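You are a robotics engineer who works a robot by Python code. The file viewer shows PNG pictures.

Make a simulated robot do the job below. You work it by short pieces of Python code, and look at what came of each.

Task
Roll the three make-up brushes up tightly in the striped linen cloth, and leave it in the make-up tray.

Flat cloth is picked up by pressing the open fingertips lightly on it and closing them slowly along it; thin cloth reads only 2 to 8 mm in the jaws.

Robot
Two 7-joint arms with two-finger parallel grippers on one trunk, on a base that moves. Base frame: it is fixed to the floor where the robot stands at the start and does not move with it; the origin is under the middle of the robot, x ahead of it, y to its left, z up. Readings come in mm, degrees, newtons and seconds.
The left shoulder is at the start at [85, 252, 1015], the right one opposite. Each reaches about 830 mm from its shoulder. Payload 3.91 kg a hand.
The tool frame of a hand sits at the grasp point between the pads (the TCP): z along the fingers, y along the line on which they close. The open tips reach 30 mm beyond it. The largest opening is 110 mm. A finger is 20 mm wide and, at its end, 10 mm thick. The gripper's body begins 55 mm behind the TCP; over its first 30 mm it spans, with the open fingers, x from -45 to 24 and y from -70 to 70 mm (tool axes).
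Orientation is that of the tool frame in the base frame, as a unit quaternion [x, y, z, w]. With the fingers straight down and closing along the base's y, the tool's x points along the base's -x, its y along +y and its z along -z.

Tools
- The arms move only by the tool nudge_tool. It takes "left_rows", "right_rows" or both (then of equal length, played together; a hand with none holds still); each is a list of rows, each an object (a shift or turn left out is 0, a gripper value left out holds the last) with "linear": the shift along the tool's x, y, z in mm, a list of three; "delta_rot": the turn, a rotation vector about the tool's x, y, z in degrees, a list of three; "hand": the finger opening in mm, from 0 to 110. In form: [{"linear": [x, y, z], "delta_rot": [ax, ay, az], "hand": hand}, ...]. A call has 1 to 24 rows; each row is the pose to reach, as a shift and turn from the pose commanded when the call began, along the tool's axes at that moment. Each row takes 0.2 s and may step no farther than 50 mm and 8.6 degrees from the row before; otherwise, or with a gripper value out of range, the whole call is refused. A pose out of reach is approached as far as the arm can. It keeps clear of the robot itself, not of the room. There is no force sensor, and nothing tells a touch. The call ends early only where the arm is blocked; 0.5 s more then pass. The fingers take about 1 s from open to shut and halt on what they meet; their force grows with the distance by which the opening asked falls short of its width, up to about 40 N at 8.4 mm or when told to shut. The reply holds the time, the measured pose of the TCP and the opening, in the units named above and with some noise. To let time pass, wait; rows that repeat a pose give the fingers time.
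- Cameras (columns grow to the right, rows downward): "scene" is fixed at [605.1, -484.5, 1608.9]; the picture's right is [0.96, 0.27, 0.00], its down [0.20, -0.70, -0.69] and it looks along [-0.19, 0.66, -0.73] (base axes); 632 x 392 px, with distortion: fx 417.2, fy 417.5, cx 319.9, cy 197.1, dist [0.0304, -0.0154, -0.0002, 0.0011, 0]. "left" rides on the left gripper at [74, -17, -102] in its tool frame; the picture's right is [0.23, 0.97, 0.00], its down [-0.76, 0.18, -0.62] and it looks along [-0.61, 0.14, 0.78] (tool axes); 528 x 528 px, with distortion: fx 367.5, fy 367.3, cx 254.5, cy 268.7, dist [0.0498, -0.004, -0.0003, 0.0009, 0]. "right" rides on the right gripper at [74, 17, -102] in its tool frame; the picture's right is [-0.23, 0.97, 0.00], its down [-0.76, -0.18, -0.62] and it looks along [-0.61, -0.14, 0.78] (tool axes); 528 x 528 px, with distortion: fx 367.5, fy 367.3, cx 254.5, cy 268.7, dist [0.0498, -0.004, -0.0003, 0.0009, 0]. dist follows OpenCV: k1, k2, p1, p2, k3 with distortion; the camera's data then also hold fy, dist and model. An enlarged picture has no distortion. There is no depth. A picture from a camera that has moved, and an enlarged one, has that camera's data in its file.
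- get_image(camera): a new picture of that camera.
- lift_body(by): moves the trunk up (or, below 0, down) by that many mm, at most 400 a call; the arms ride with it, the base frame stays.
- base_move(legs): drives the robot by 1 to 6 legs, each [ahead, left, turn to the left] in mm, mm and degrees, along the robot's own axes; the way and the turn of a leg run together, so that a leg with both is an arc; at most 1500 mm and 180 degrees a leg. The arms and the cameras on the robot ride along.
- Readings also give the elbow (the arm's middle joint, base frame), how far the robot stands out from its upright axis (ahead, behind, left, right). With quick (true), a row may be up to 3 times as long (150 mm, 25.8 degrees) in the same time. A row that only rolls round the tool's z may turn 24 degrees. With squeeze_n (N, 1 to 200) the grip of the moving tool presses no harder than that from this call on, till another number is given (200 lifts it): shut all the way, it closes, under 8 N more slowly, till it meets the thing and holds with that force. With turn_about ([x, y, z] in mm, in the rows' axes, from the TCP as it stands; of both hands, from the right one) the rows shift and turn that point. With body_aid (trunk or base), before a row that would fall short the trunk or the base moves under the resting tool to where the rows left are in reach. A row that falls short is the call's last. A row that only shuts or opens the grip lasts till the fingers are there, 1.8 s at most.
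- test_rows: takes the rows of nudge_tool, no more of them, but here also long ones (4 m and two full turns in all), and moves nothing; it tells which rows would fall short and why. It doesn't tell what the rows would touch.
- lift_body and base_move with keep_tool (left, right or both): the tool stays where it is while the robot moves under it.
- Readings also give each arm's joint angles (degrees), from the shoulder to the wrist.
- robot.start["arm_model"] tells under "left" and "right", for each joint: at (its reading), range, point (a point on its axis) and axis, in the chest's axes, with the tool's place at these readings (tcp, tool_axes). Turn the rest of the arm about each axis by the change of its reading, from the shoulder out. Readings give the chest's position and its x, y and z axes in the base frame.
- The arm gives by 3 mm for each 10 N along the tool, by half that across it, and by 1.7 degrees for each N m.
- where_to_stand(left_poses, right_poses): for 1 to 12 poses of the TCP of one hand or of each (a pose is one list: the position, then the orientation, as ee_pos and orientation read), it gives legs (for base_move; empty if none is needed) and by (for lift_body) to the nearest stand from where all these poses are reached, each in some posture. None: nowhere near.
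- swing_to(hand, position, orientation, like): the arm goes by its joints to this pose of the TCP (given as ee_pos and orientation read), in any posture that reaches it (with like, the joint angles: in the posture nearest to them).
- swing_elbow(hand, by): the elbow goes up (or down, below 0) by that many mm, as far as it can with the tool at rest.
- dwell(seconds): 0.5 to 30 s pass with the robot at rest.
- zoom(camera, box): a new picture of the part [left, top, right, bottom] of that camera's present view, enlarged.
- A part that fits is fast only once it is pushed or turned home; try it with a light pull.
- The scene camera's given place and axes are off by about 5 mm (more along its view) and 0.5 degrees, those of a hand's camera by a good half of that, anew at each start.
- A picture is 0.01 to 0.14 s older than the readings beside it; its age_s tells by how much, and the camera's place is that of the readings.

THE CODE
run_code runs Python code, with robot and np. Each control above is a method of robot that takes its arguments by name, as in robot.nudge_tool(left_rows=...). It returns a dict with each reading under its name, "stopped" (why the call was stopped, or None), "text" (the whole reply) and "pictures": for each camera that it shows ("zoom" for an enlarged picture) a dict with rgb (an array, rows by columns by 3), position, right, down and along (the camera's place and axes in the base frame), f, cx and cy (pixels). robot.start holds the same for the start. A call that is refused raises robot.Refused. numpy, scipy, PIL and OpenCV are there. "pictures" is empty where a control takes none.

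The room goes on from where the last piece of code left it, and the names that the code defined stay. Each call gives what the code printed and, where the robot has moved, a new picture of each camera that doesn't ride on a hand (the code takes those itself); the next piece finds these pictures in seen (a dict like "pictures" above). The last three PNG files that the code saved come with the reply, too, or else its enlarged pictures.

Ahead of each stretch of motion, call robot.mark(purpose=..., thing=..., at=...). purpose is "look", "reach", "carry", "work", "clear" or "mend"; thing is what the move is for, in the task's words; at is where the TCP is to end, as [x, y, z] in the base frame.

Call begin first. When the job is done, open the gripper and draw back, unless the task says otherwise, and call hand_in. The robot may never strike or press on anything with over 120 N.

Request:
begin()

```text
The code runs in /workdir/runs/start0.
t: 0.0
left_ee_pos: [356.1, 425.4, 1048.8]
left_orientation: [-0.001, 1.0, 0.0, -0.001]
left_gripper_width: 110.0
left_joint angles: [47.8, 117.0, 11.1, 115.9, 125.0, -98.9, 28.2]
left_elbow: [78.4, 544.8, 1174.6]
right_ee_pos: [349.3, -320.5, 997.0]
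right_orientation: [0.0, 1.0, 0.001, 0.0]
right_gripper_width: 110.2
right_joint angles: [20.8, 114.0, 40.3, 130.5, -56.4, 92.1, -127.5]
right_elbow: [143.3, -547.3, 1158.2]
trunk travel left (down, up): [-275.0, 239.0]
robot x, y, heading: [-0.8, 1.5, -0.2]
stands out: [424.0, 319.0, 625.0, 625.0]
chest position: [69.5, -0.7, 1026.6]
chest axes: [[0.82, 0.0, -0.5723], [0.0, 1.0, 0.0], [0.5723, 0.0, 0.82]]
at 0 s; pictures: scene
```

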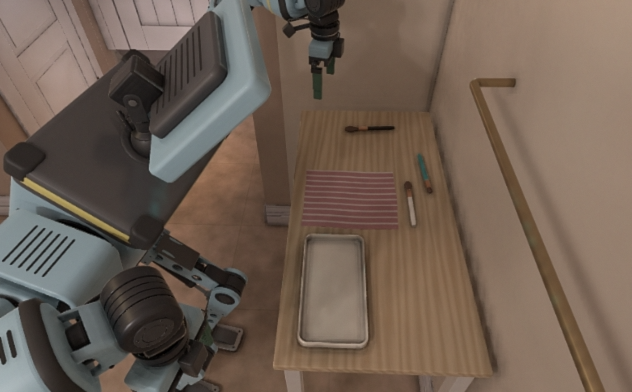

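```python
import json
print({k:v for k,v in robot.start.items() if k not in ('pictures','text')})
from PIL import Image
def sv(p,name,s=1):
    im=Image.fromarray(p['rgb'])
    if s!=1: im=im.resize((int(im.width*s),int(im.height*s)),Image.LANCZOS)
    im.save(name)
z=robot.zoom(camera='scene',box=[280,100,480,260])
p=z['pictures']['zoom']; print({k:v for k,v in p.items() if k!='rgb'},p['rgb'].shape)
Z1=p
sv(p,'z1.png')
l=robot.get_image(camera='left')['pictures']['left']; r=robot.get_image(camera='right')['pictures']['right']
print({k:v for k,v in l.items() if k!='rgb'})
sv(l,'l.png');sv(r,'r.png')
```

```text
{'stopped': None, 't': 0.0, 'left_ee_pos': [356.1, 425.4, 1048.8], 'left_orientation': [-0.001, 1.0, 0.0, -0.001], 'left_gripper_width': 110.0, 'left_joint angles': [47.8, 117.0, 11.1, 115.9, 125.0, -98.9, 28.2], 'left_elbow': [78.4, 544.8, 1174.6], 'right_ee_pos': [349.3, -320.5, 997.0], 'right_orientation': [0.0, 1.0, 0.001, 0.0], 'right_gripper_width': 110.2, 'right_joint angles': [20.8, 114.0, 40.3, 130.5, -56.4, 92.1, -127.5], 'right_elbow': [143.3, -547.3, 1158.2], 'trunk travel left (down, up)': [-275.0, 239.0], 'robot x, y, heading': [-0.8, 1.5, -0.2], 'stands out': [424.0, 319.0, 625.0, 625.0], 'chest position': [69.5, -0.7, 1026.6], 'chest axes': [[0.82, 0.0, -0.5723], [0.0, 1.0, 0.0], [0.5723, 0.0, 0.82]], 'arm_model': {'left': {'at': [47.77, 116.98, 11.14, 115.85, 124.99, -98.89, 28.25], 'range': [[-66.0, 170.0], [-23.0, 147.0], [-147.0, 147.0], [2.0, 144.0], [-164.0, 164.0], [-115.0, 115.0], [-172.0, 172.0]], 'point': [[20.0, 182.0, 0.0], [20.0, 252.0, 0.0], [-13.5, 341.0, 30.4], [-75.8, 545.9, 126.8], [-16.5, 522.9, 207.4], [114.1, 425.3, 338.0], [145.6, 425.3, 292.9]], 'axis': [[0.0, -1.0, 0.0], [0.6721, 0.0, 0.7404], [0.3359, -0.8912, -0.3049], [0.7772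, 0.4452, -0.4447], [-0.6253, 0.4674, -0.6249], [-0.3881, -0.881, -0.2706], [-0.5723, 0.0002, 0.8201]], 'slides': [False, False, False, False, False, False, False], 'tcp': [222.9, 425.2, 182.2], 'tool_axes': [[-0.8201, -0.0001, -0.5723], [0.0, 1.0, -0.0002], [0.5723, -0.0002, -0.8201]]}, 'right': {'at': [20.78, 114.01, 40.32, 130.5, -56.45, 92.08, -127.53], 'range': [[-66.0, 170.0], [-23.0, 147.0], [-147.0, 147.0], [2.0, 144.0], [-164.0, 164.0], [-115.0, 115.0], [-172.0, 172.0]], 'point': [[20.0, -182.0, 0.0], [20.0, -252.0, 0.0], [5.6, -343.2, 38.0], [-13.0, -548.1, 151.3], [40.4, -485.8, 213.2], [139.9, -320.1, 292.4], [171.4, -320.0, 247.3]], 'axis': [[0.0, -1.0, 0.0], [-0.9349, 0.0, -0.3548], [-0.1444, -0.9135, 0.3804], [-0.8521, 0.3102, 0.4216], [0.4764, 0.7934, 0.3789], [-0.6517, 0.6079, -0.4536], [0.5725, 0.002, -0.8199]], 'slides': [False, False, False, False, False, False, False], 'tcp': [248.7, -319.7, 136.6], 'tool_axes': [[-0.8199, -0.0017, -0.5725], [-0.0025, 1.0, 0.0007], [0.5725, 0.002, -0.8199]]}}}
{'position': array([ 605.1, -484.5, 1608.9]), 'right': array([0.9624, 0.2718, 0.    ]), 'down': array([ 0.1976, -0.6996, -0.6866]), 'along': array([-0.1866,  0.6608, -0.727 ]), 'f': 1017.4, 'cx': 170.3, 'cy': 236.2, 'age_s': 0.028} (389, 632, 3)
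{'position': array([ 282.2,  409.6, 1150.3]), 'right': array([-2.265e-01,  9.740e-01,  8.000e-04]), 'down': array([0.7617, 0.1765, 0.6234]), 'along': array([ 0.6071,  0.1418, -0.7819]), 'f': 367.5, 'cx': 254.5, 'cy': 268.7, 'fy': 367.3, 'dist': array([ 0.0498, -0.004 , -0.0003,  0.0009,  0.    ]), 'model': 'radial', 'age_s': 0.042}
at 0 s; pictures: z1.png, l.png, r.png
```

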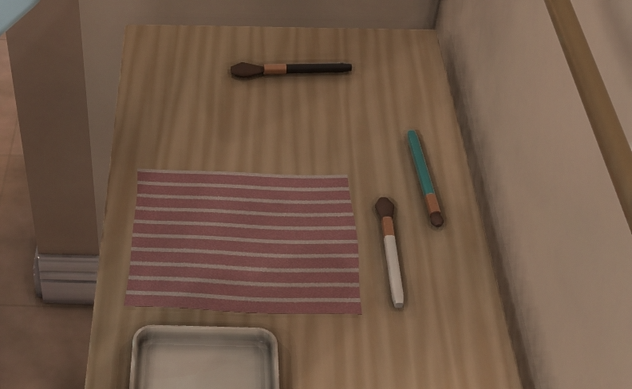

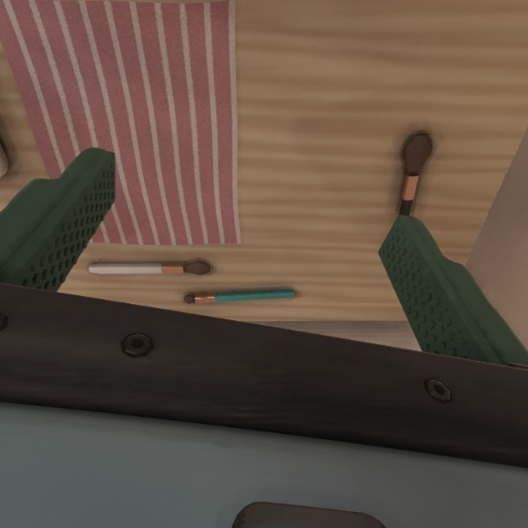

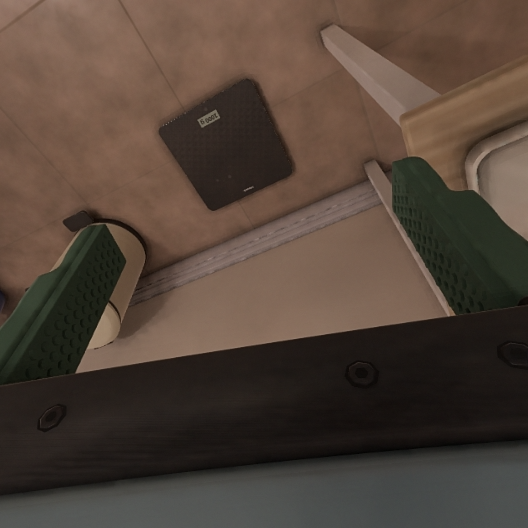

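```python
import cv2
from scipy.spatial.transform import Rotation as Rot
def ray(p,u,v):
    fx=p['f']; fy=p.get('fy',fx)
    if 'dist' in p:
        K=np.array([[fx,0,p['cx']],[0,fy,p['cy']],[0,0,1.]])
        x,y=cv2.undistortPoints(np.array([[[u,v]]],float),K,np.array(p['dist'],float))[0,0]
    else: x=(u-p['cx'])/fx; y=(v-p['cy'])/fy
    d=np.array(p['along'])+x*np.array(p['right'])+y*np.array(p['down'])
    return np.array(p['position'],float),d/np.linalg.norm(d)
def onz(p,u,v,z):
    o,d=ray(p,u,v); return o+d*(z-o[2])/d[2]
def tri(*obs):
    A=np.zeros((3,3));b=np.zeros(3);rs=[ray(*o) for o in obs]
    for o,d in rs:
        M=np.eye(3)-np.outer(d,d);A+=M;b+=M@o
    X=np.linalg.solve(A,b)
    return X,[np.linalg.norm(np.cross(X-o,d)) for o,d in rs]
def proj(p,X):
    X=np.atleast_2d(np.array(X,float))-np.array(p['position'])
    c=np.stack([X@p['right'],X@p['down'],X@p['along']],1)
    fx=p['f']; fy=p.get('fy',fx)
    K=np.array([[fx,0,p['cx']],[0,fy,p['cy']],[0,0,1.]])
    return cv2.projectPoints(c,np.zeros(3),np.zeros(3),K,np.array(p.get('dist',np.zeros(5)),float))[0][:,0]
L0=l;R0=r
def zm(cam,box):
    return robot.zoom(camera=cam,box=box)['pictures']['zoom']
ZL1=zm('left',[60,130,330,400]); ZS1=zm('scene',[290,150,450,250]); ZL2=zm('left',[330,90,490,250])
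sv(ZL1,'a.png',1.5);sv(ZS1,'b.png',1.5);sv(ZL2,'c.png',1.5)
print(ZL1['rgb'].shape,ZS1['rgb'].shape)
```

```text
(528, 528, 3) (389, 632, 3)
at 0 s; pictures: a.png, b.png, c.png
```

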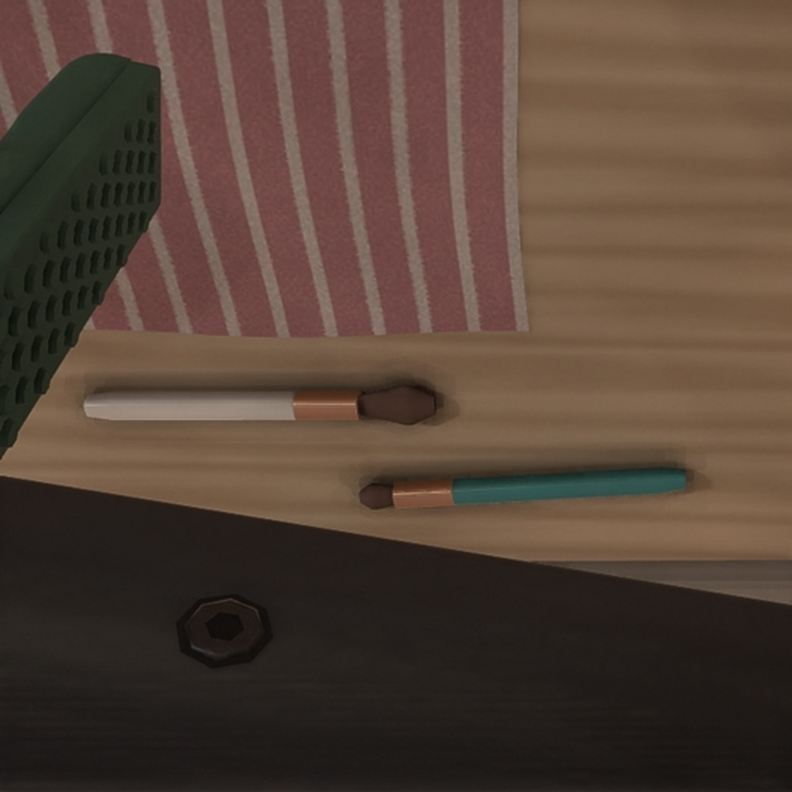

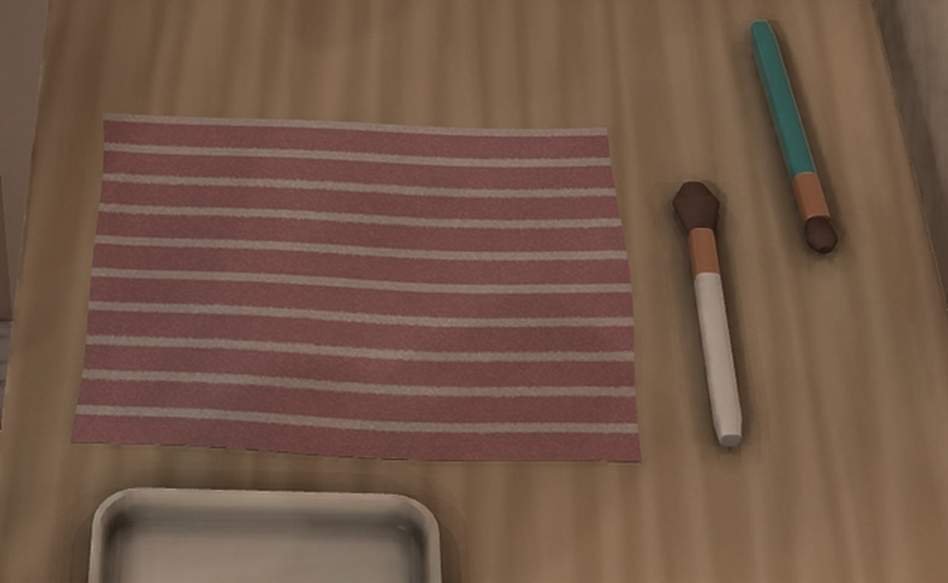

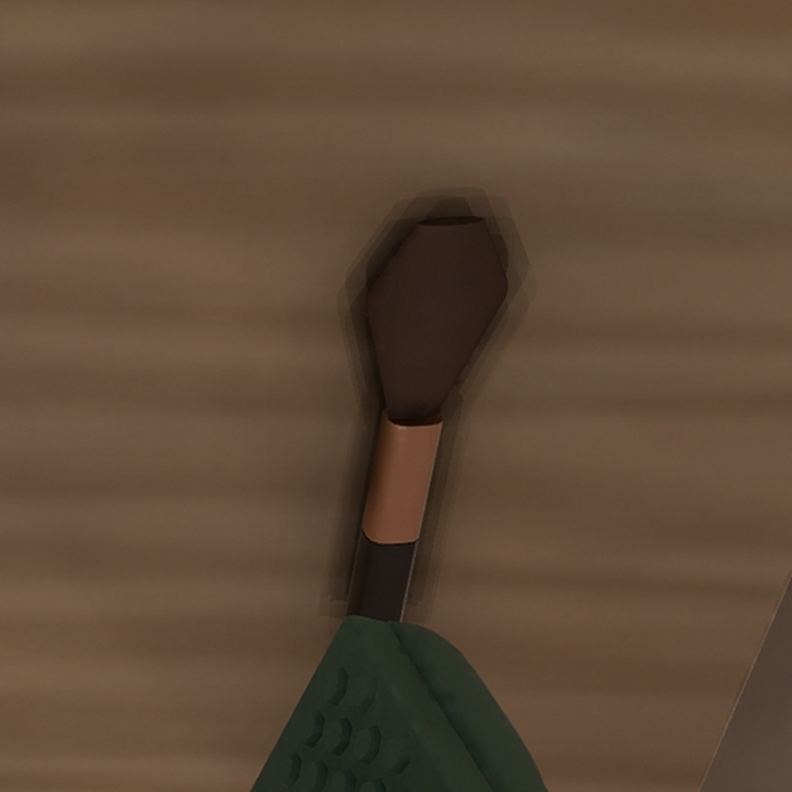

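```python
np.set_printoptions(precision=1,suppress=True)
s=1.5
def T(a,b): 
    X,e=tri((ZS1,(a[0]+.5)/s-.5,(a[1]+.5)/s-.5),(ZL1,(b[0]+.5)/s-.5,(b[1]+.5)/s-.5)); print(X,np.array(e)); return X
T((607,128),(528,331))
T((729,440),(86,405))
T((706,273),(294,405))
T((703,231),(358,405))
T((760,21),(687,478))
T((805,175),(453,490))
T((816,217),(393,494))
ZS2=zm('scene',[265,215,425,385]);ZS3=zm('scene',[320,105,440,165])
sv(ZS2,'a.png',1.5);sv(ZS3,'b.png',1.5);sv(L0,'c.png',2)
```

```text
[563.2 457.6 744.1] [4. 4.]
[649.  261.5 749. ] [4.2 4.2]
[624.7 358.5 752.8] [5.2 5.2]
[619.5 387.9 751.1] [5.4 5.4]
[629.1 553.5 750.8] [5.3 5.3]
[663.9 440.7 750.9] [5.6 5.6]
[672.2 411.4 752. ] [5.4 5.4]
at 0 s; pictures: a.png, b.png, c.png
```

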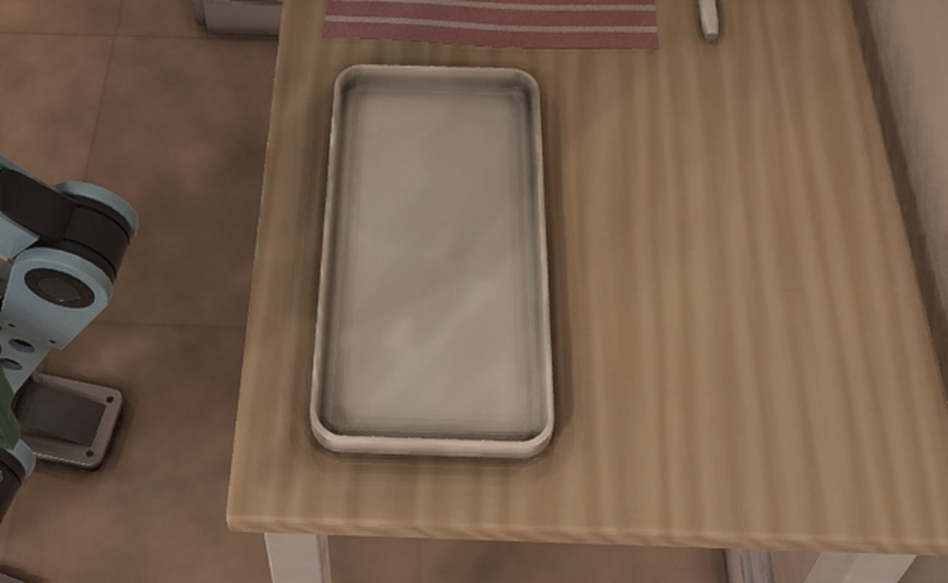

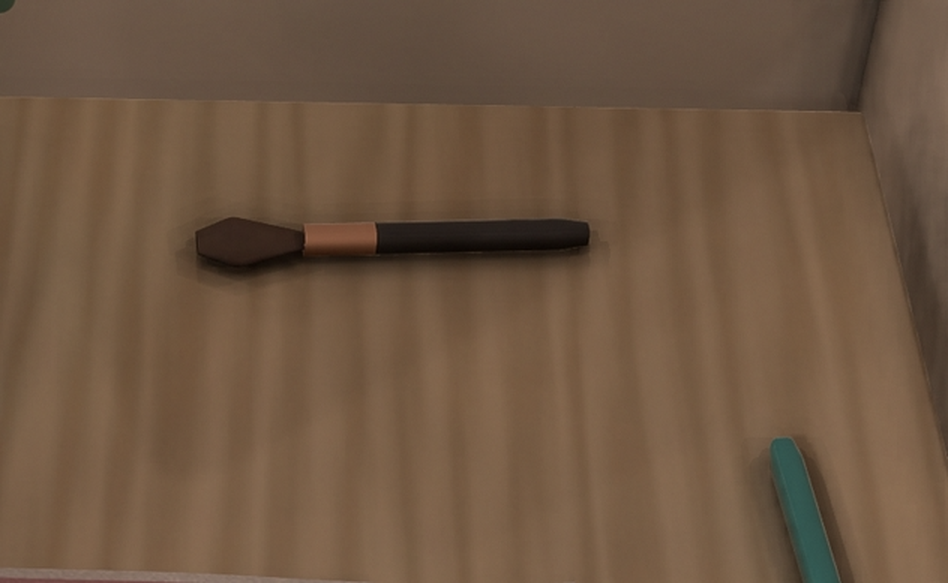

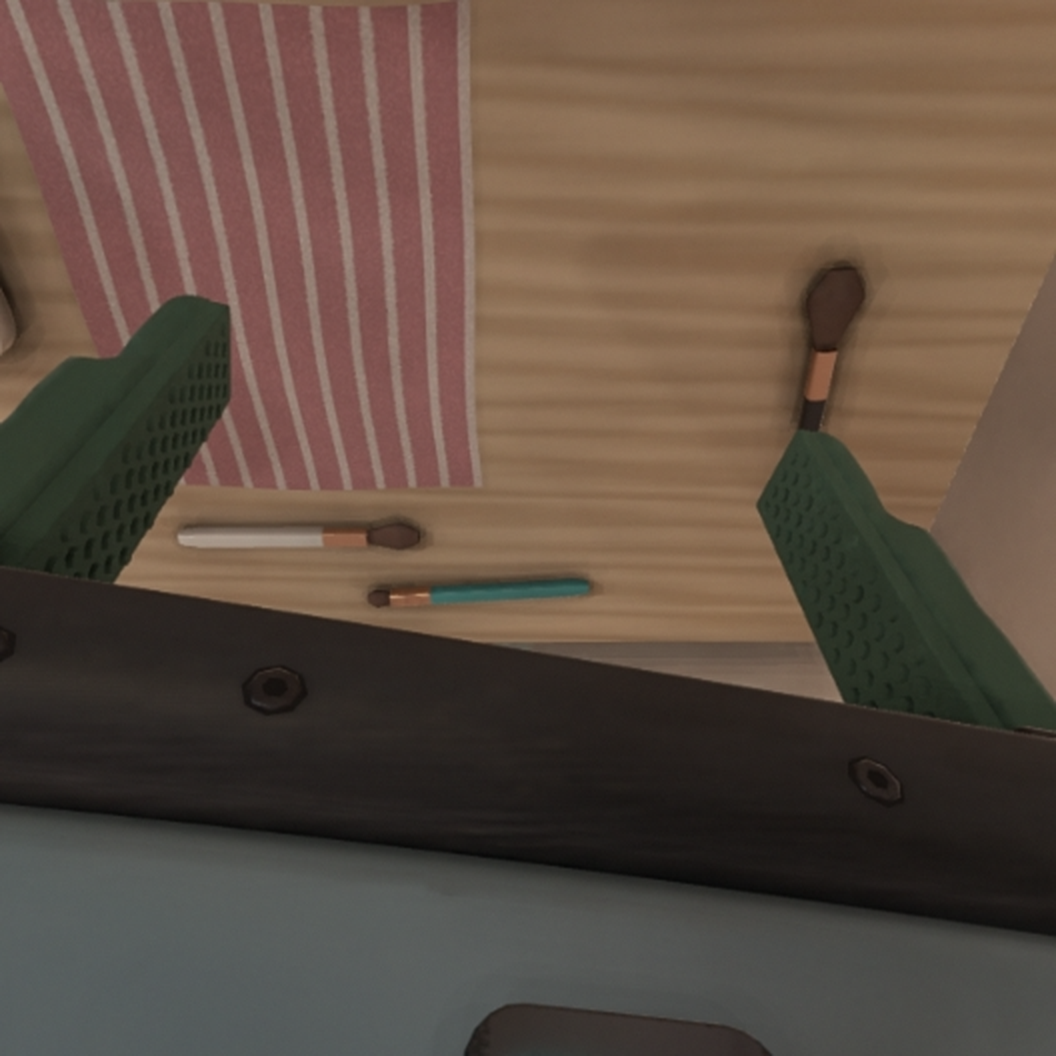

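```python
def P(p,u,v,z,s=1.5): return onz(p,(u+.5)/s-.5,(v+.5)/s-.5,z)
zt=744
print('cloth scene',[P(ZS1,*a,zt) for a in [(104,114),(607,128),(641,462),(72,443)]])
print('cloth left',[P(L0,*a,zt,2) for a in [(469,0),(483,487),(186,484)]])
print('tray',[P(ZS2,*a,zt+18) for a in [(335,66),(540,68),(552,445),(308,440)]])
print('table',P(ZS2,228,518,zt),P(ZS2,900,542,zt),P(ZS2,283,0,zt),P(ZS3,0,97,zt),P(ZS3,862,113,zt),P(ZS3,947,380,zt))
print('black',[P(ZS3,*a,zt+7) for a in [(197,243),(304,240),(376,238),(590,234)]])
print('black L',[P(ZL2,*a,zt+7) for a in [(451,220),(414,420),(389,538)]])
print(tri((ZS3,376/1.5,238/1.5),(ZL2,389/1.5,538/1.5)),tri((ZS3,304/1.5,240/1.5),(ZL2,414/1.5,420/1.5)))
def top(p,z,x0,x1,y0,y1,res=1.0,grid=50):
    # picture: right = +x, up = +y
    xs=np.arange(x0,x1,res);ys=np.arange(y1,y0,-res)
    X,Y=np.meshgrid(xs,ys)
    uv=proj(p,np.stack([X.ravel(),Y.ravel(),np.full(X.size,z)],1)).reshape(X.shape+(2,)).astype(np.float32)
    im=cv2.remap(p['rgb'],uv[...,0],uv[...,1],cv2.INTER_CUBIC)
    im=np.ascontiguousarray(im)
    if grid:
        for x in np.arange(np.ceil(x0/grid)*grid,x1,grid):
            u=int((x-x0)/res);cv2.line(im,(u,0),(u,im.shape[0]),(0,255,255),1);cv2.putText(im,str(int(x)),(u+2,12),0,.4,(255,255,0))
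        for y in np.arange(np.ceil(y0/grid)*grid,y1,grid):
            v=int((y1-y)/res);cv2.line(im,(0,v),(im.shape[1],v),(0,255,255),1);cv2.putText(im,str(int(y)),(2,v-2),0,.4,(255,255,0))
    return im
ZS=zm('scene',[260,100,500,385])
Image.fromarray(top(ZS,zt,150,950,-250,850,1.1,100)).save('a.png')
Image.fromarray(top(L0,zt,150,800,100,850,0.9,100)).save('b.png')
```

```text
cloth scene [array([312.3, 401.5, 744. ]), array([565.9, 462.1, 744. ]), array([615.5, 245.8, 744. ]), array([363. , 186.1, 744. ])]
cloth left [array([307.1, 397.3, 744. ]), array([559.2, 456.1, 744. ]), array([601.6, 264.2, 744. ])]
tray [array([385.4, 148.7, 762. ]), array([532.8, 188.4, 762. ]), array([598.4, -94.3, 762. ]), array([ 455. , -131.5,  762. ])]
table [ 420.7 -183.   744. ] [807.9 -88.4 744. ] [321.3 214.5 744. ] [268.6 707.9 744. ] [640.8 800.3 744. ] [692.4 623.1 744. ]
black [array([379.9, 619.4, 751. ]), array([422.9, 633.7, 751. ]), array([451.9, 643.3, 751. ]), array([538.5, 670.6, 751. ])]
black L [array([374.2, 612.6, 751. ]), array([417.9, 627.1, 751. ]), array([447. , 635.9, 751. ])]
(array([450.1, 638.9, 751. ]), [np.float64(3.4705994088991674), np.float64(3.4705994088994525)]) (array([421. , 630. , 750.7]), [np.float64(3.3850709521102846), np.float64(3.3850709521103735)])
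at 0 s; pictures: a.png, b.png
```

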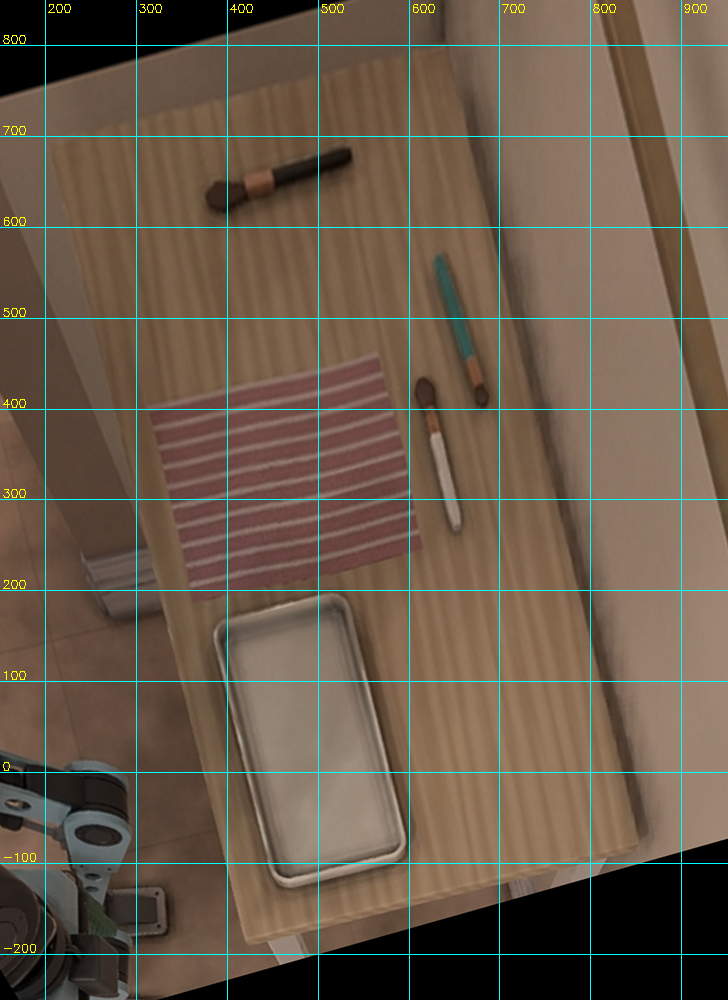

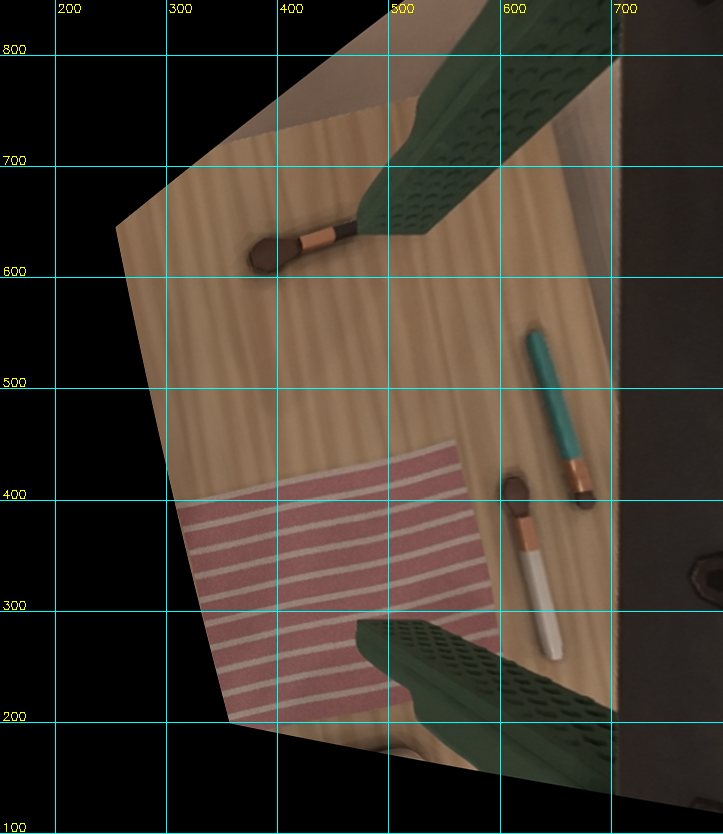

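```python
import time
S0=robot.get_image(camera='scene')['pictures']['scene']
A=zm('scene',[200,0,400,130]);B=zm('scene',[220,0,620,250]);C=zm('left',[200,200,528,400])
sv(A,'a.png',1.5);sv(B,'b.png',1.5);sv(C,'c.png',1.5)
ZA,ZB,ZC=A,B,C
for uv in [(266,224),(290,226)]: print(onz(S0,*uv,0))
```

```text
[-17.  726.8   0. ]
[102.6 747.1   0. ]
at 0 s; pictures: a.png, b.png, c.png
```

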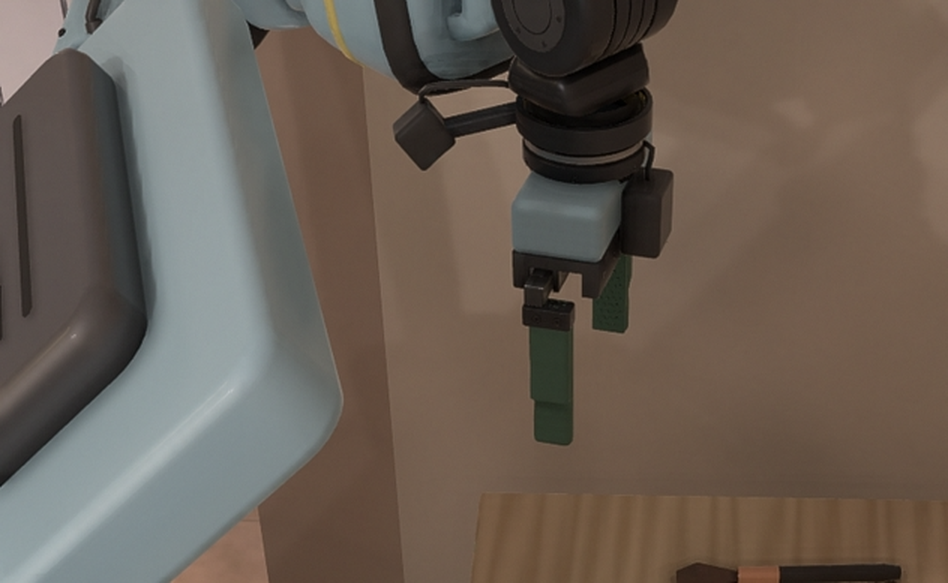

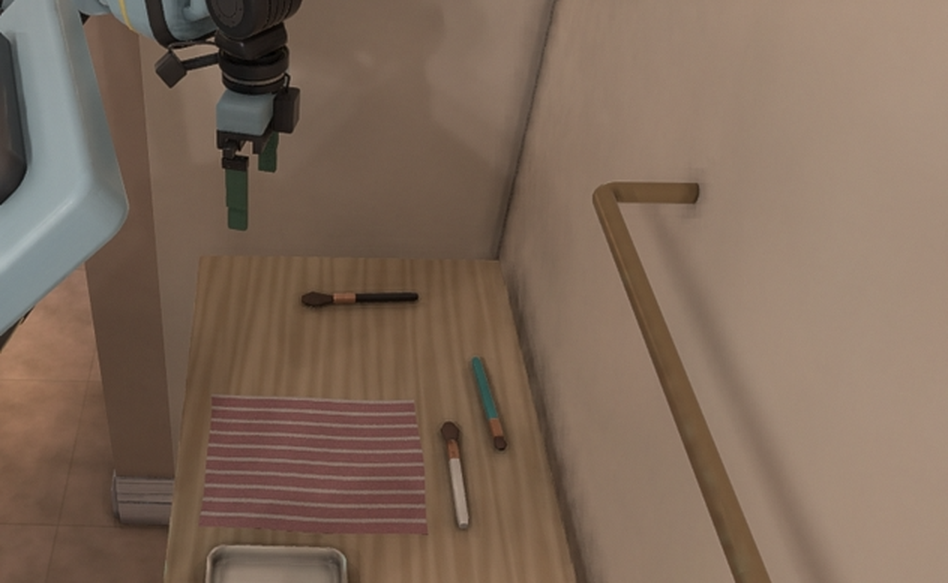

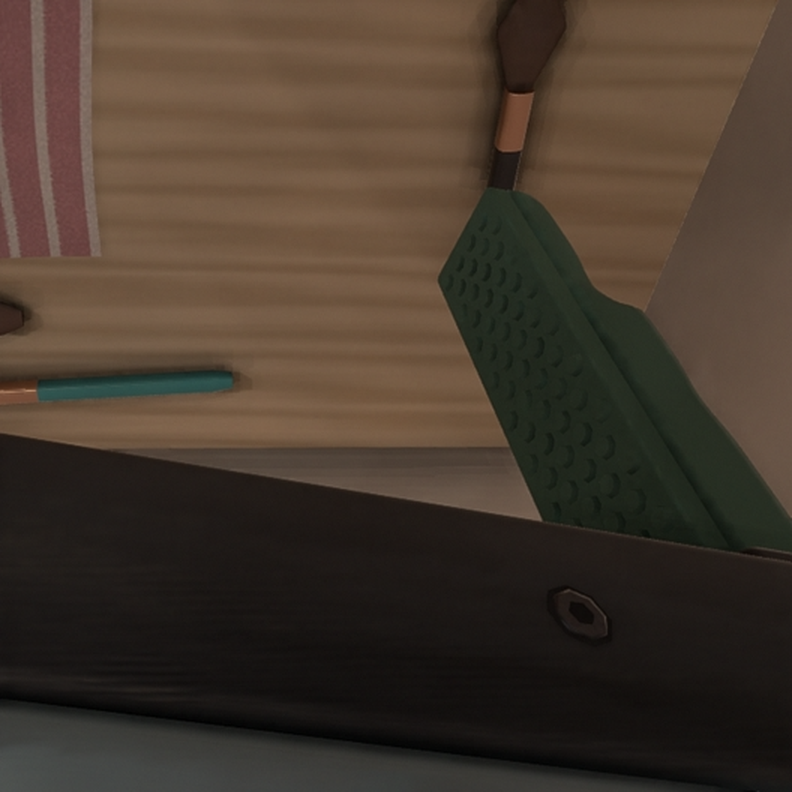

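```python
th=np.radians(13.3); e1=np.array([np.cos(th),np.sin(th),0]); e2=np.array([-np.sin(th),np.cos(th),0]); ez=np.array([0,0,1.])
E=np.stack([e1,e2,ez],1)
def uv(p): return np.array(p)@E
def W(u,v,z): return E@np.array([u,v,z],float)
def onplane(p,a,b,n,c,s=1.5):
    o,d=ray(p,(a+.5)/s-.5,(b+.5)/s-.5); return o+d*(c-o@n)/(d@n)
for q in [(555,0),(497,260)]: print('corner',uv(onplane(ZB,*q,e2,718)))
for uw in (825,835): print('rail mount',uv(onplane(ZB,697,192,e1,uw)))
m=uv(onplane(ZB,697,192,e1,830)); print('rail bend',uv(onplane(ZB,603,192,ez,m[2])),uv(onplane(ZB,752,580,ez,m[2])))
print('far edge L',uv(P(ZC,130,451,zt)),uv(P(ZC,505,447,zt)))
print('cloth scene',[uv(P(ZS1,*a,zt)) for a in [(104,114),(607,128),(641,462),(72,443)]])
print('cloth left',[uv(P(L0,*a,zt,2)) for a in [(469,0),(483,487),(186,484)]])
print('white',[uv(P(ZL1,*a,zt+7)) for a in [(84,405),(294,405),(358,405),(437,405)]])
print('teal',[uv(P(ZL1,*a,zt+7)) for a in [(687,478),(453,490),(393,494),(360,496)]])
print('black',[uv(P(ZS3,*a,zt+7)) for a in [(197,243),(304,240),(376,238),(590,234)]],[uv(P(ZL2,*a,zt+7)) for a in [(451,220),(414,420),(389,538)]])
print('tray',[uv(P(ZS2,*a,zt+18)) for a in [(335,66),(540,68),(552,445),(308,440)]])
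print('table near',uv(P(ZS2,228,518,zt)),uv(P(ZS2,283,0,zt)))

def toolR(yaw=0,pitch=0,lean=0):
    """yaw 0: tool x=+e2, y=+e1, z down. pitch>0: wrist leans to +e1. lean>0: wrist leans to +e2."""
    R0=np.stack([e2,e1,-ez],1)
    return Rot.from_rotvec(e2*np.radians(pitch)).as_matrix()@Rot.from_rotvec(-e1*np.radians(lean)).as_matrix()@Rot.from_rotvec(ez*np.radians(yaw)).as_matrix()@R0
st=robot.start
cmd={h:[np.array(st[h+'_ee_pos'],float),Rot.from_quat(st[h+'_orientation']).as_matrix(),110.] for h in ('left','right')}
last=st
def mkrows(h,path):
    p0,R0,_=cmd[h]; rows=[]
    for p,R,g in path:
        rows.append({'linear':[float(x) for x in R0.T@(p-p0)],'delta_rot':[float(x) for x in Rot.from_matrix(R0.T@R).as_rotvec(degrees=True)],'hand':float(g)})
    return rows
def seg(a,b,n=None,step=40,rstep=8.0,ease=False):
    rv=Rot.from_matrix(a[1].T@b[1]).as_rotvec()
    if n is None: n=int(max(1,np.ceil(np.linalg.norm(b[0]-a[0])/step),np.ceil(np.degrees(np.linalg.norm(rv))/rstep)))
    out=[]
    for i in range(1,n+1):
        t=i/n
        if ease: t=t*t*(3-2*t)
        out.append([a[0]+(b[0]-a[0])*t,a[1]@Rot.from_rotvec(rv*t).as_matrix(),a[2]+(b[2]-a[2])*t])
    return out
def show(r,hs=('left','right')):
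    for h in hs:
        p=np.array(r[h+'_ee_pos']);R=Rot.from_quat(r[h+'_orientation']).as_matrix()
        print(h,'uvz',uv(p),'err',uv(p-cmd[h][0]),'rerr',uv(Rot.from_matrix(R@cmd[h][1].T).as_rotvec(degrees=True)),'w',r[h+'_gripper_width'],'elbow',r[h+'_elbow'],'q',r[h+'_joint angles'])
    print('t',r['t'],'stopped',r['stopped'],'chest',r['chest position'])
def play(left=None,right=None,**kw):
    global last
    a={}
    if left: a['left_rows']=mkrows('left',left)
    if right: a['right_rows']=mkrows('right',right)
    r=robot.nudge_tool(**a,**kw); last=r
    if left: cmd['left']=list(left[-1])
    if right: cmd['right']=list(right[-1])
    show(r,[h for h,x in (('left',left),('right',right)) if x])
    if r['stopped']: print(r['text'])
    return r
def test(left=None,right=None):
    a={}
    if left: a['left_rows']=mkrows('left',left)
    if right: a['right_rows']=mkrows('right',right)
    print(robot.test_rows(**a)['text'])
def pose(u,v,z,yaw=0,pitch=0,lean=0,g=30,tip=True):
    R=toolR(yaw,pitch,lean); p=W(u,v,z)
    if tip: p=p-30*R[:,2]
    return [p,R,g]
test(left=[pose(688,190,860,0,0,0),pose(688,190,747),pose(743,310,747,0,-8),pose(585,520,747,-86),pose(450,208,747)])
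```

```text
corner [ 826.2  718.  1091.7]
corner [826.8 718.  686.4]
rail mount [ 825.   131.1 1166.6]
rail mount [ 835.   152.4 1153.9]
rail bend [ 750.4  138.3 1160.2] [ 749.8 -267.9 1160.2]
far edge L [801.6 329.4 744. ] [798.9 571.3 744. ]
cloth scene [array([396.3, 318.9, 744. ]), array([657. , 319.5, 744. ]), array([655.5,  97.6, 744. ]), array([396.1,  97.6, 744. ])]
cloth left [array([390.3, 316. , 744. ]), array([649.1, 315.2, 744. ]), array([646.3, 118.7, 744. ])]
white [array([685.2, 105.2, 751. ]), array([685.6, 203.8, 751. ]), array([685.8, 233.8, 751. ]), array([685.9, 270.9, 751. ])]
teal [array([732.7, 391.4, 751. ]), array([740.3, 274.6, 751. ]), array([742.9, 244.3, 751. ]), array([744.2, 227.5, 751. ])]
black [array([512.2, 515.4, 751. ]), array([557.4, 519.4, 751. ]), array([587.8, 522.1, 751. ]), array([678.3, 528.8, 751. ])] [array([505.1, 510.1, 751. ]), array([551. , 514.1, 751. ]), array([581.3, 516. , 751. ])]
tray [array([409.2,  56.1, 762. ]), array([561.8,  60.8, 762. ]), array([ 560.6, -229.4,  762. ]), array([ 412.5, -232.7,  762. ])]
table near [ 367.3 -274.9  744. ] [362.1 134.8 744. ]
every row is in reach
at 0 s; pictures: scene
```

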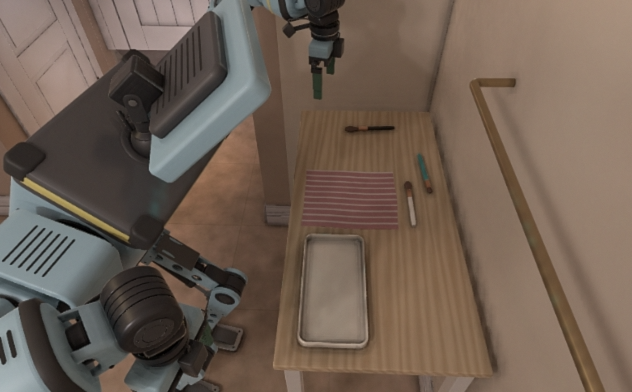

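```python
for pit in (-60,-30,0,30,60):
    def pq(p): return [float(x) for x in p[0]]+[float(x) for x in Rot.from_matrix(p[1]).as_quat()]
    r=robot.where_to_stand(left_poses=[pq(pose(470,260,755,0,pit,10))],right_poses=[pq(pose(470,150,755,180,pit,-10))])
    print(pit,r['text'][:200])
test(right=[pose(400,0,900,-120,0,0),pose(400,145,760,180,0,-5),pose(400,145,746,180,0,-5),pose(500,145,746,180,0,-5),pose(470,150,755,180,-30,-10),pose(470,150,755,180,30,-10),pose(470,150,765,180,60,-10),pose(470,150,765,180,-60,-10)])
test(left=[pose(400,265,760,0,0,5),pose(500,265,746,0,0,5),pose(470,260,755,0,-30,10),pose(470,260,755,0,30,10),pose(470,260,765,0,60,10),pose(470,260,765,0,80,10),pose(470,260,765,0,-60,10)])
```

```text
-60 legs: [[0.0, 0.0, 15.0]]
by: 0.0
-30 legs: [[0.0, 0.0, 15.0]]
by: 0.0
0 legs: [[0.0, 75.0, 0.0]]
by: -100.0
30 legs: [[75.0, 150.0, 0.0]]
by: 0.0
60 legs: [[150.0, 150.0, 0.0]]
by: -100.0
right hand would fall short: row 1, 2, 3, 4, 5, 6, 7, 8 (row 1: joint 2, 7 at its end (1 is at the shoulder); short by 199.0 mm and 78.0 degrees; the last pose is in reach with the trunk moved by 50.0 mm; with body_aid the robot looks for a place from which the rows are in reach)
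left hand would fall short: row 3, 6, 7 (row 3: joint 4 at its end (1 is at the shoulder); short by 7.0 mm and 4.0 degrees; the last pose is in reach with the trunk moved by 100.0 mm; with body_aid the robot looks for a place from which the rows are in reach)
at 0 s; pictures: scene
```

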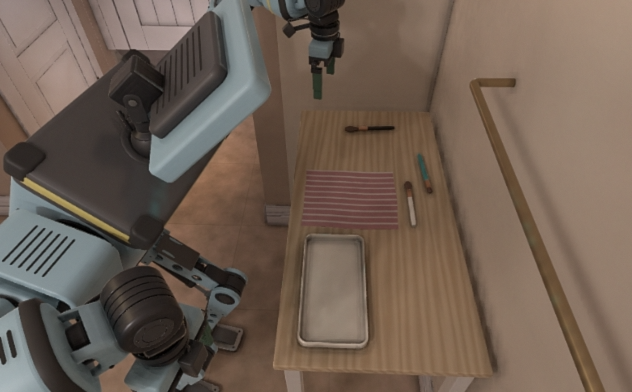

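```python
from scipy.optimize import least_squares
AM=robot.start['arm_model']
def chest(r): return np.array(r['chest position'],float),np.array(r['chest axes'],float).T
def fk(h,q,ch):
    m=AM[h];R=np.eye(3);t=np.zeros(3);pts=[]
    for i in range(7):
        p=np.array(m['point'][i]);a=np.array(m['axis'][i]);a=a/np.linalg.norm(a)
        pts.append(R@p+t)
        Ri=Rot.from_rotvec(a*np.radians(q[i]-m['at'][i])).as_matrix()
        t=t+R@(p-Ri@p);R=R@Ri
    c,C=ch
    return C@(R@np.array(m['tcp'])+t)+c, C@R@np.array(m['tool_axes']).T, [C@p+c for p in pts]
ch0=chest(robot.start)
for h in ('left','right'):
    p,R,pts=fk(h,AM[h]['at'],ch0);print(p,R.round(2).tolist(),np.array(pts))
def ik(h,ps,q0,ch,w=0.02,margin=3):
    rg=np.array(AM[h]['range']);lo=rg[:,0]+margin;hi=rg[:,1]-margin
    def f(q):
        p,R,_=fk(h,q,ch)
        return np.r_[p-ps[0],3*Rot.from_matrix(R@ps[1].T).as_rotvec(degrees=True),w*(q-q0)]
    s=least_squares(f,np.clip(q0,lo+.1,hi-.1),bounds=(lo,hi),max_nfev=40)
    return s.x,np.linalg.norm(s.fun[:6])
for h,yaw,v,ln in (('left',0,205,0),('right',180,150,-10)):
  for u in (430,480,540,600):
    q,e=ik(h,pose(u,v,755,yaw,0,ln),np.array(AM[h]['at']),ch0)
    out=[]
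    for sgn in (-1,1):
        qq=q.copy();best=None
        for pit in range(0,100,10):
            qq,e=ik(h,pose(u,v,755,yaw,sgn*pit,ln),qq,ch0)
            if e>2:break
            best=(sgn*pit,qq.round(0),fk(h,qq,ch0)[2][3].round(0))
        out.append(best)
    print(h,u,q.round(0),out)
```

```text
[ 356.6  424.5 1048.4] [[-1.0, -0.0, -0.0], [-0.0, 1.0, -0.0], [0.0, -0.0, -1.0]] [[  85.9  181.3 1015.2]
 [  85.9  251.3 1015.2]
 [  75.8  340.3 1059.3]
 [  79.9  545.2 1174. ]
 [ 174.7  522.2 1206.1]
 [ 356.5  424.6 1238.5]
 [ 356.5  424.6 1183.5]]
[ 351.6 -320.4  996.3] [[-1.0, -0.0, 0.0], [-0.0, 1.0, 0.0], [-0.0, 0.0, -1.0]] [[  85.9 -182.7 1015.2]
 [  85.9 -252.7 1015.2]
 [  95.8 -343.9 1054.6]
 [ 145.4 -548.8 1158.1]
 [ 224.6 -486.5 1178.3]
 [ 351.6 -320.8 1186.3]
 [ 351.6 -320.7 1131.3]]
left 430 [ -6. 126.  22. 137.  92. -55. -11.] [(0, array([ -6., 126.,  22., 137.,  92., -55., -11.]), array([ 240.,  515., 1151.])), (70, array([ -46.,  142.,   38.,   80.,  152., -105.,  -58.]), array([ 361.,  441., 1034.]))]
left 480 [ -9. 129.  25. 127.  99. -54. -20.] [(-20, array([ -9., 122.,  24., 141.,  62., -57.,   7.]), array([ 237.,  526., 1130.])), (60, array([ -45.,  144.,   40.,   73.,  148., -104.,  -60.]), array([ 366.,  431., 1043.]))]
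left 540 [-15. 132.  28. 114. 106. -54. -30.] [(-40, array([-21., 120.,  28., 140.,  31., -65.,  22.]), array([ 250.,  531., 1095.])), (50, array([ -49.,  144.,   53.,   62.,  137., -107.,  -60.]), array([ 370.,  428., 1025.]))]
left 600 [-21. 136.  32.  99. 113. -56. -41.] [(-90, array([ -56.,  131.,   32.,  124.,  -31., -102.,   46.]), array([316., 491., 986.])), (30, array([-42., 144.,  48.,  65., 132., -92., -61.]), array([ 365.,  429., 1061.]))]
right 430 [ -63.  144.   80.  131. -122.   33. -169.] [None, None]
right 480 [ -63.  144.   80.  128. -124.   31. -169.] [None, None]
right 540 [ -63.  144.   81.  124. -127.   29. -169.] [None, None]
right 600 [ -63.  144.   81.  119. -129.   26. -169.] [None, None]
at 0 s; pictures: none, as the robot has not moved
```

```python
def chk(h,path):
    a=cmd[h];m=[0,0]
    for b in path:
        m[0]=max(m[0],np.linalg.norm(b[0]-a[0]));m[1]=max(m[1],np.degrees(Rot.from_matrix(a[1].T@b[1]).magnitude()));a=b
    return len(path),m
tgt=pose(686,188,800,0,0,0,g=36)
path=seg(cmd['left'],tgt,n=14,ease=True); print(chk('left',path))
robot.mark(purpose='reach',thing='white make-up brush',at=[float(x) for x in pose(686,188,747)[0]])
play(left=path)
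def gl(h='left'): return robot.get_image(camera=h)['pictures'][h]
L1=gl(); sv(L1,'a.png',2)
```

```text
(14, [np.float64(37.921947998857156), np.float64(8.174155184761892)])
left uvz [685.7 186.7 831.5] err [-0.3 -1.3  1.5] rerr [-0.  -0.  -0.1] w 36.1 elbow [345.3, 443.0, 1103.0] q [-32.3, 141.3, 49.8, 74.4, 115.0, -71.7, -51.5]
t 3.5 stopped None chest [68.4, 0.2, 1026.6]
at 3 s; pictures: scene, a.png
```

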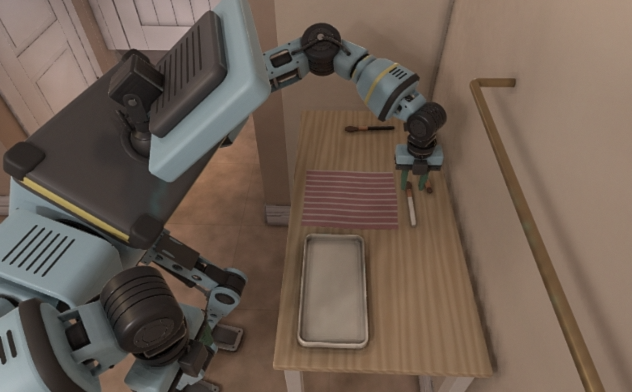

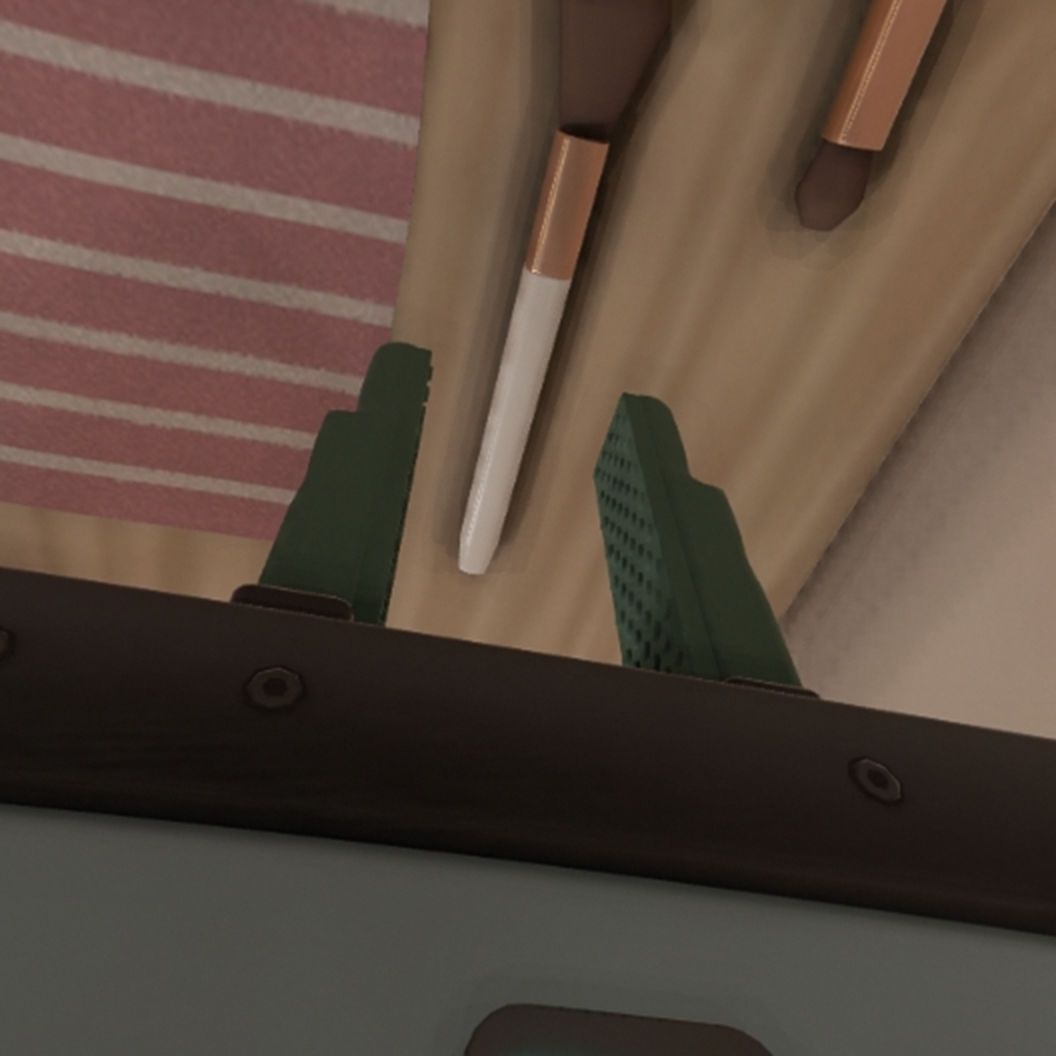

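```python
def meas(h='left',r=None):
    r=r or last
    return np.array(r[h+'_ee_pos'],float),Rot.from_quat(r[h+'_orientation']).as_matrix()
def px(a,s): return ((a[0]+.5)/s-.5,(a[1]+.5)/s-.5)
for a,b in [((294,405),(548,274)),((358,405),(583,135)),((84,405),(472,568)),((393,494),(853,142))]:
    X,e=tri((ZL1,*px(a,1.5)),(L1,*px(b,2)));print(uv(X),np.array(e))
p,R=meas()
tips=[p+R@np.array([x,y,30]) for x in (10,-10) for y in (-18,18,-28,28)]
print(proj(L1,tips)*2+.5)
Za=zm('left',[160,130,380,350]);Zb=zm('left',[220,0,480,160]);Zc=zm('scene',[380,130,460,235])
im=Za['rgb'].copy()
im=cv2.resize(im,None,fx=2,fy=2,interpolation=cv2.INTER_CUBIC)
for q in proj(Za,tips)*2+.5: cv2.circle(im,(int(q[0]),int(q[1])),3,(255,255,0),-1)
Image.fromarray(im).save('a.png');sv(Zb,'b.png',2);sv(Zc,'c.png',2)
```

```text
[692.3 201.  742.6] [0. 0.]
[691.9 232.4 743.3] [0.4 0.4]
[692.6  99.6 742.2] [0.4 0.4]
[752.3 243.2 741.3] [1.1 1.1]
[[430.7 373.4]
 [609.5 411.2]
 [378.6 362.2]
 [657.2 421.2]
 [415.3 459.5]
 [580.7 491.7]
 [367.3 450.1]
 [624.9 500.2]]
at 3 s; pictures: a.png, b.png, c.png
```

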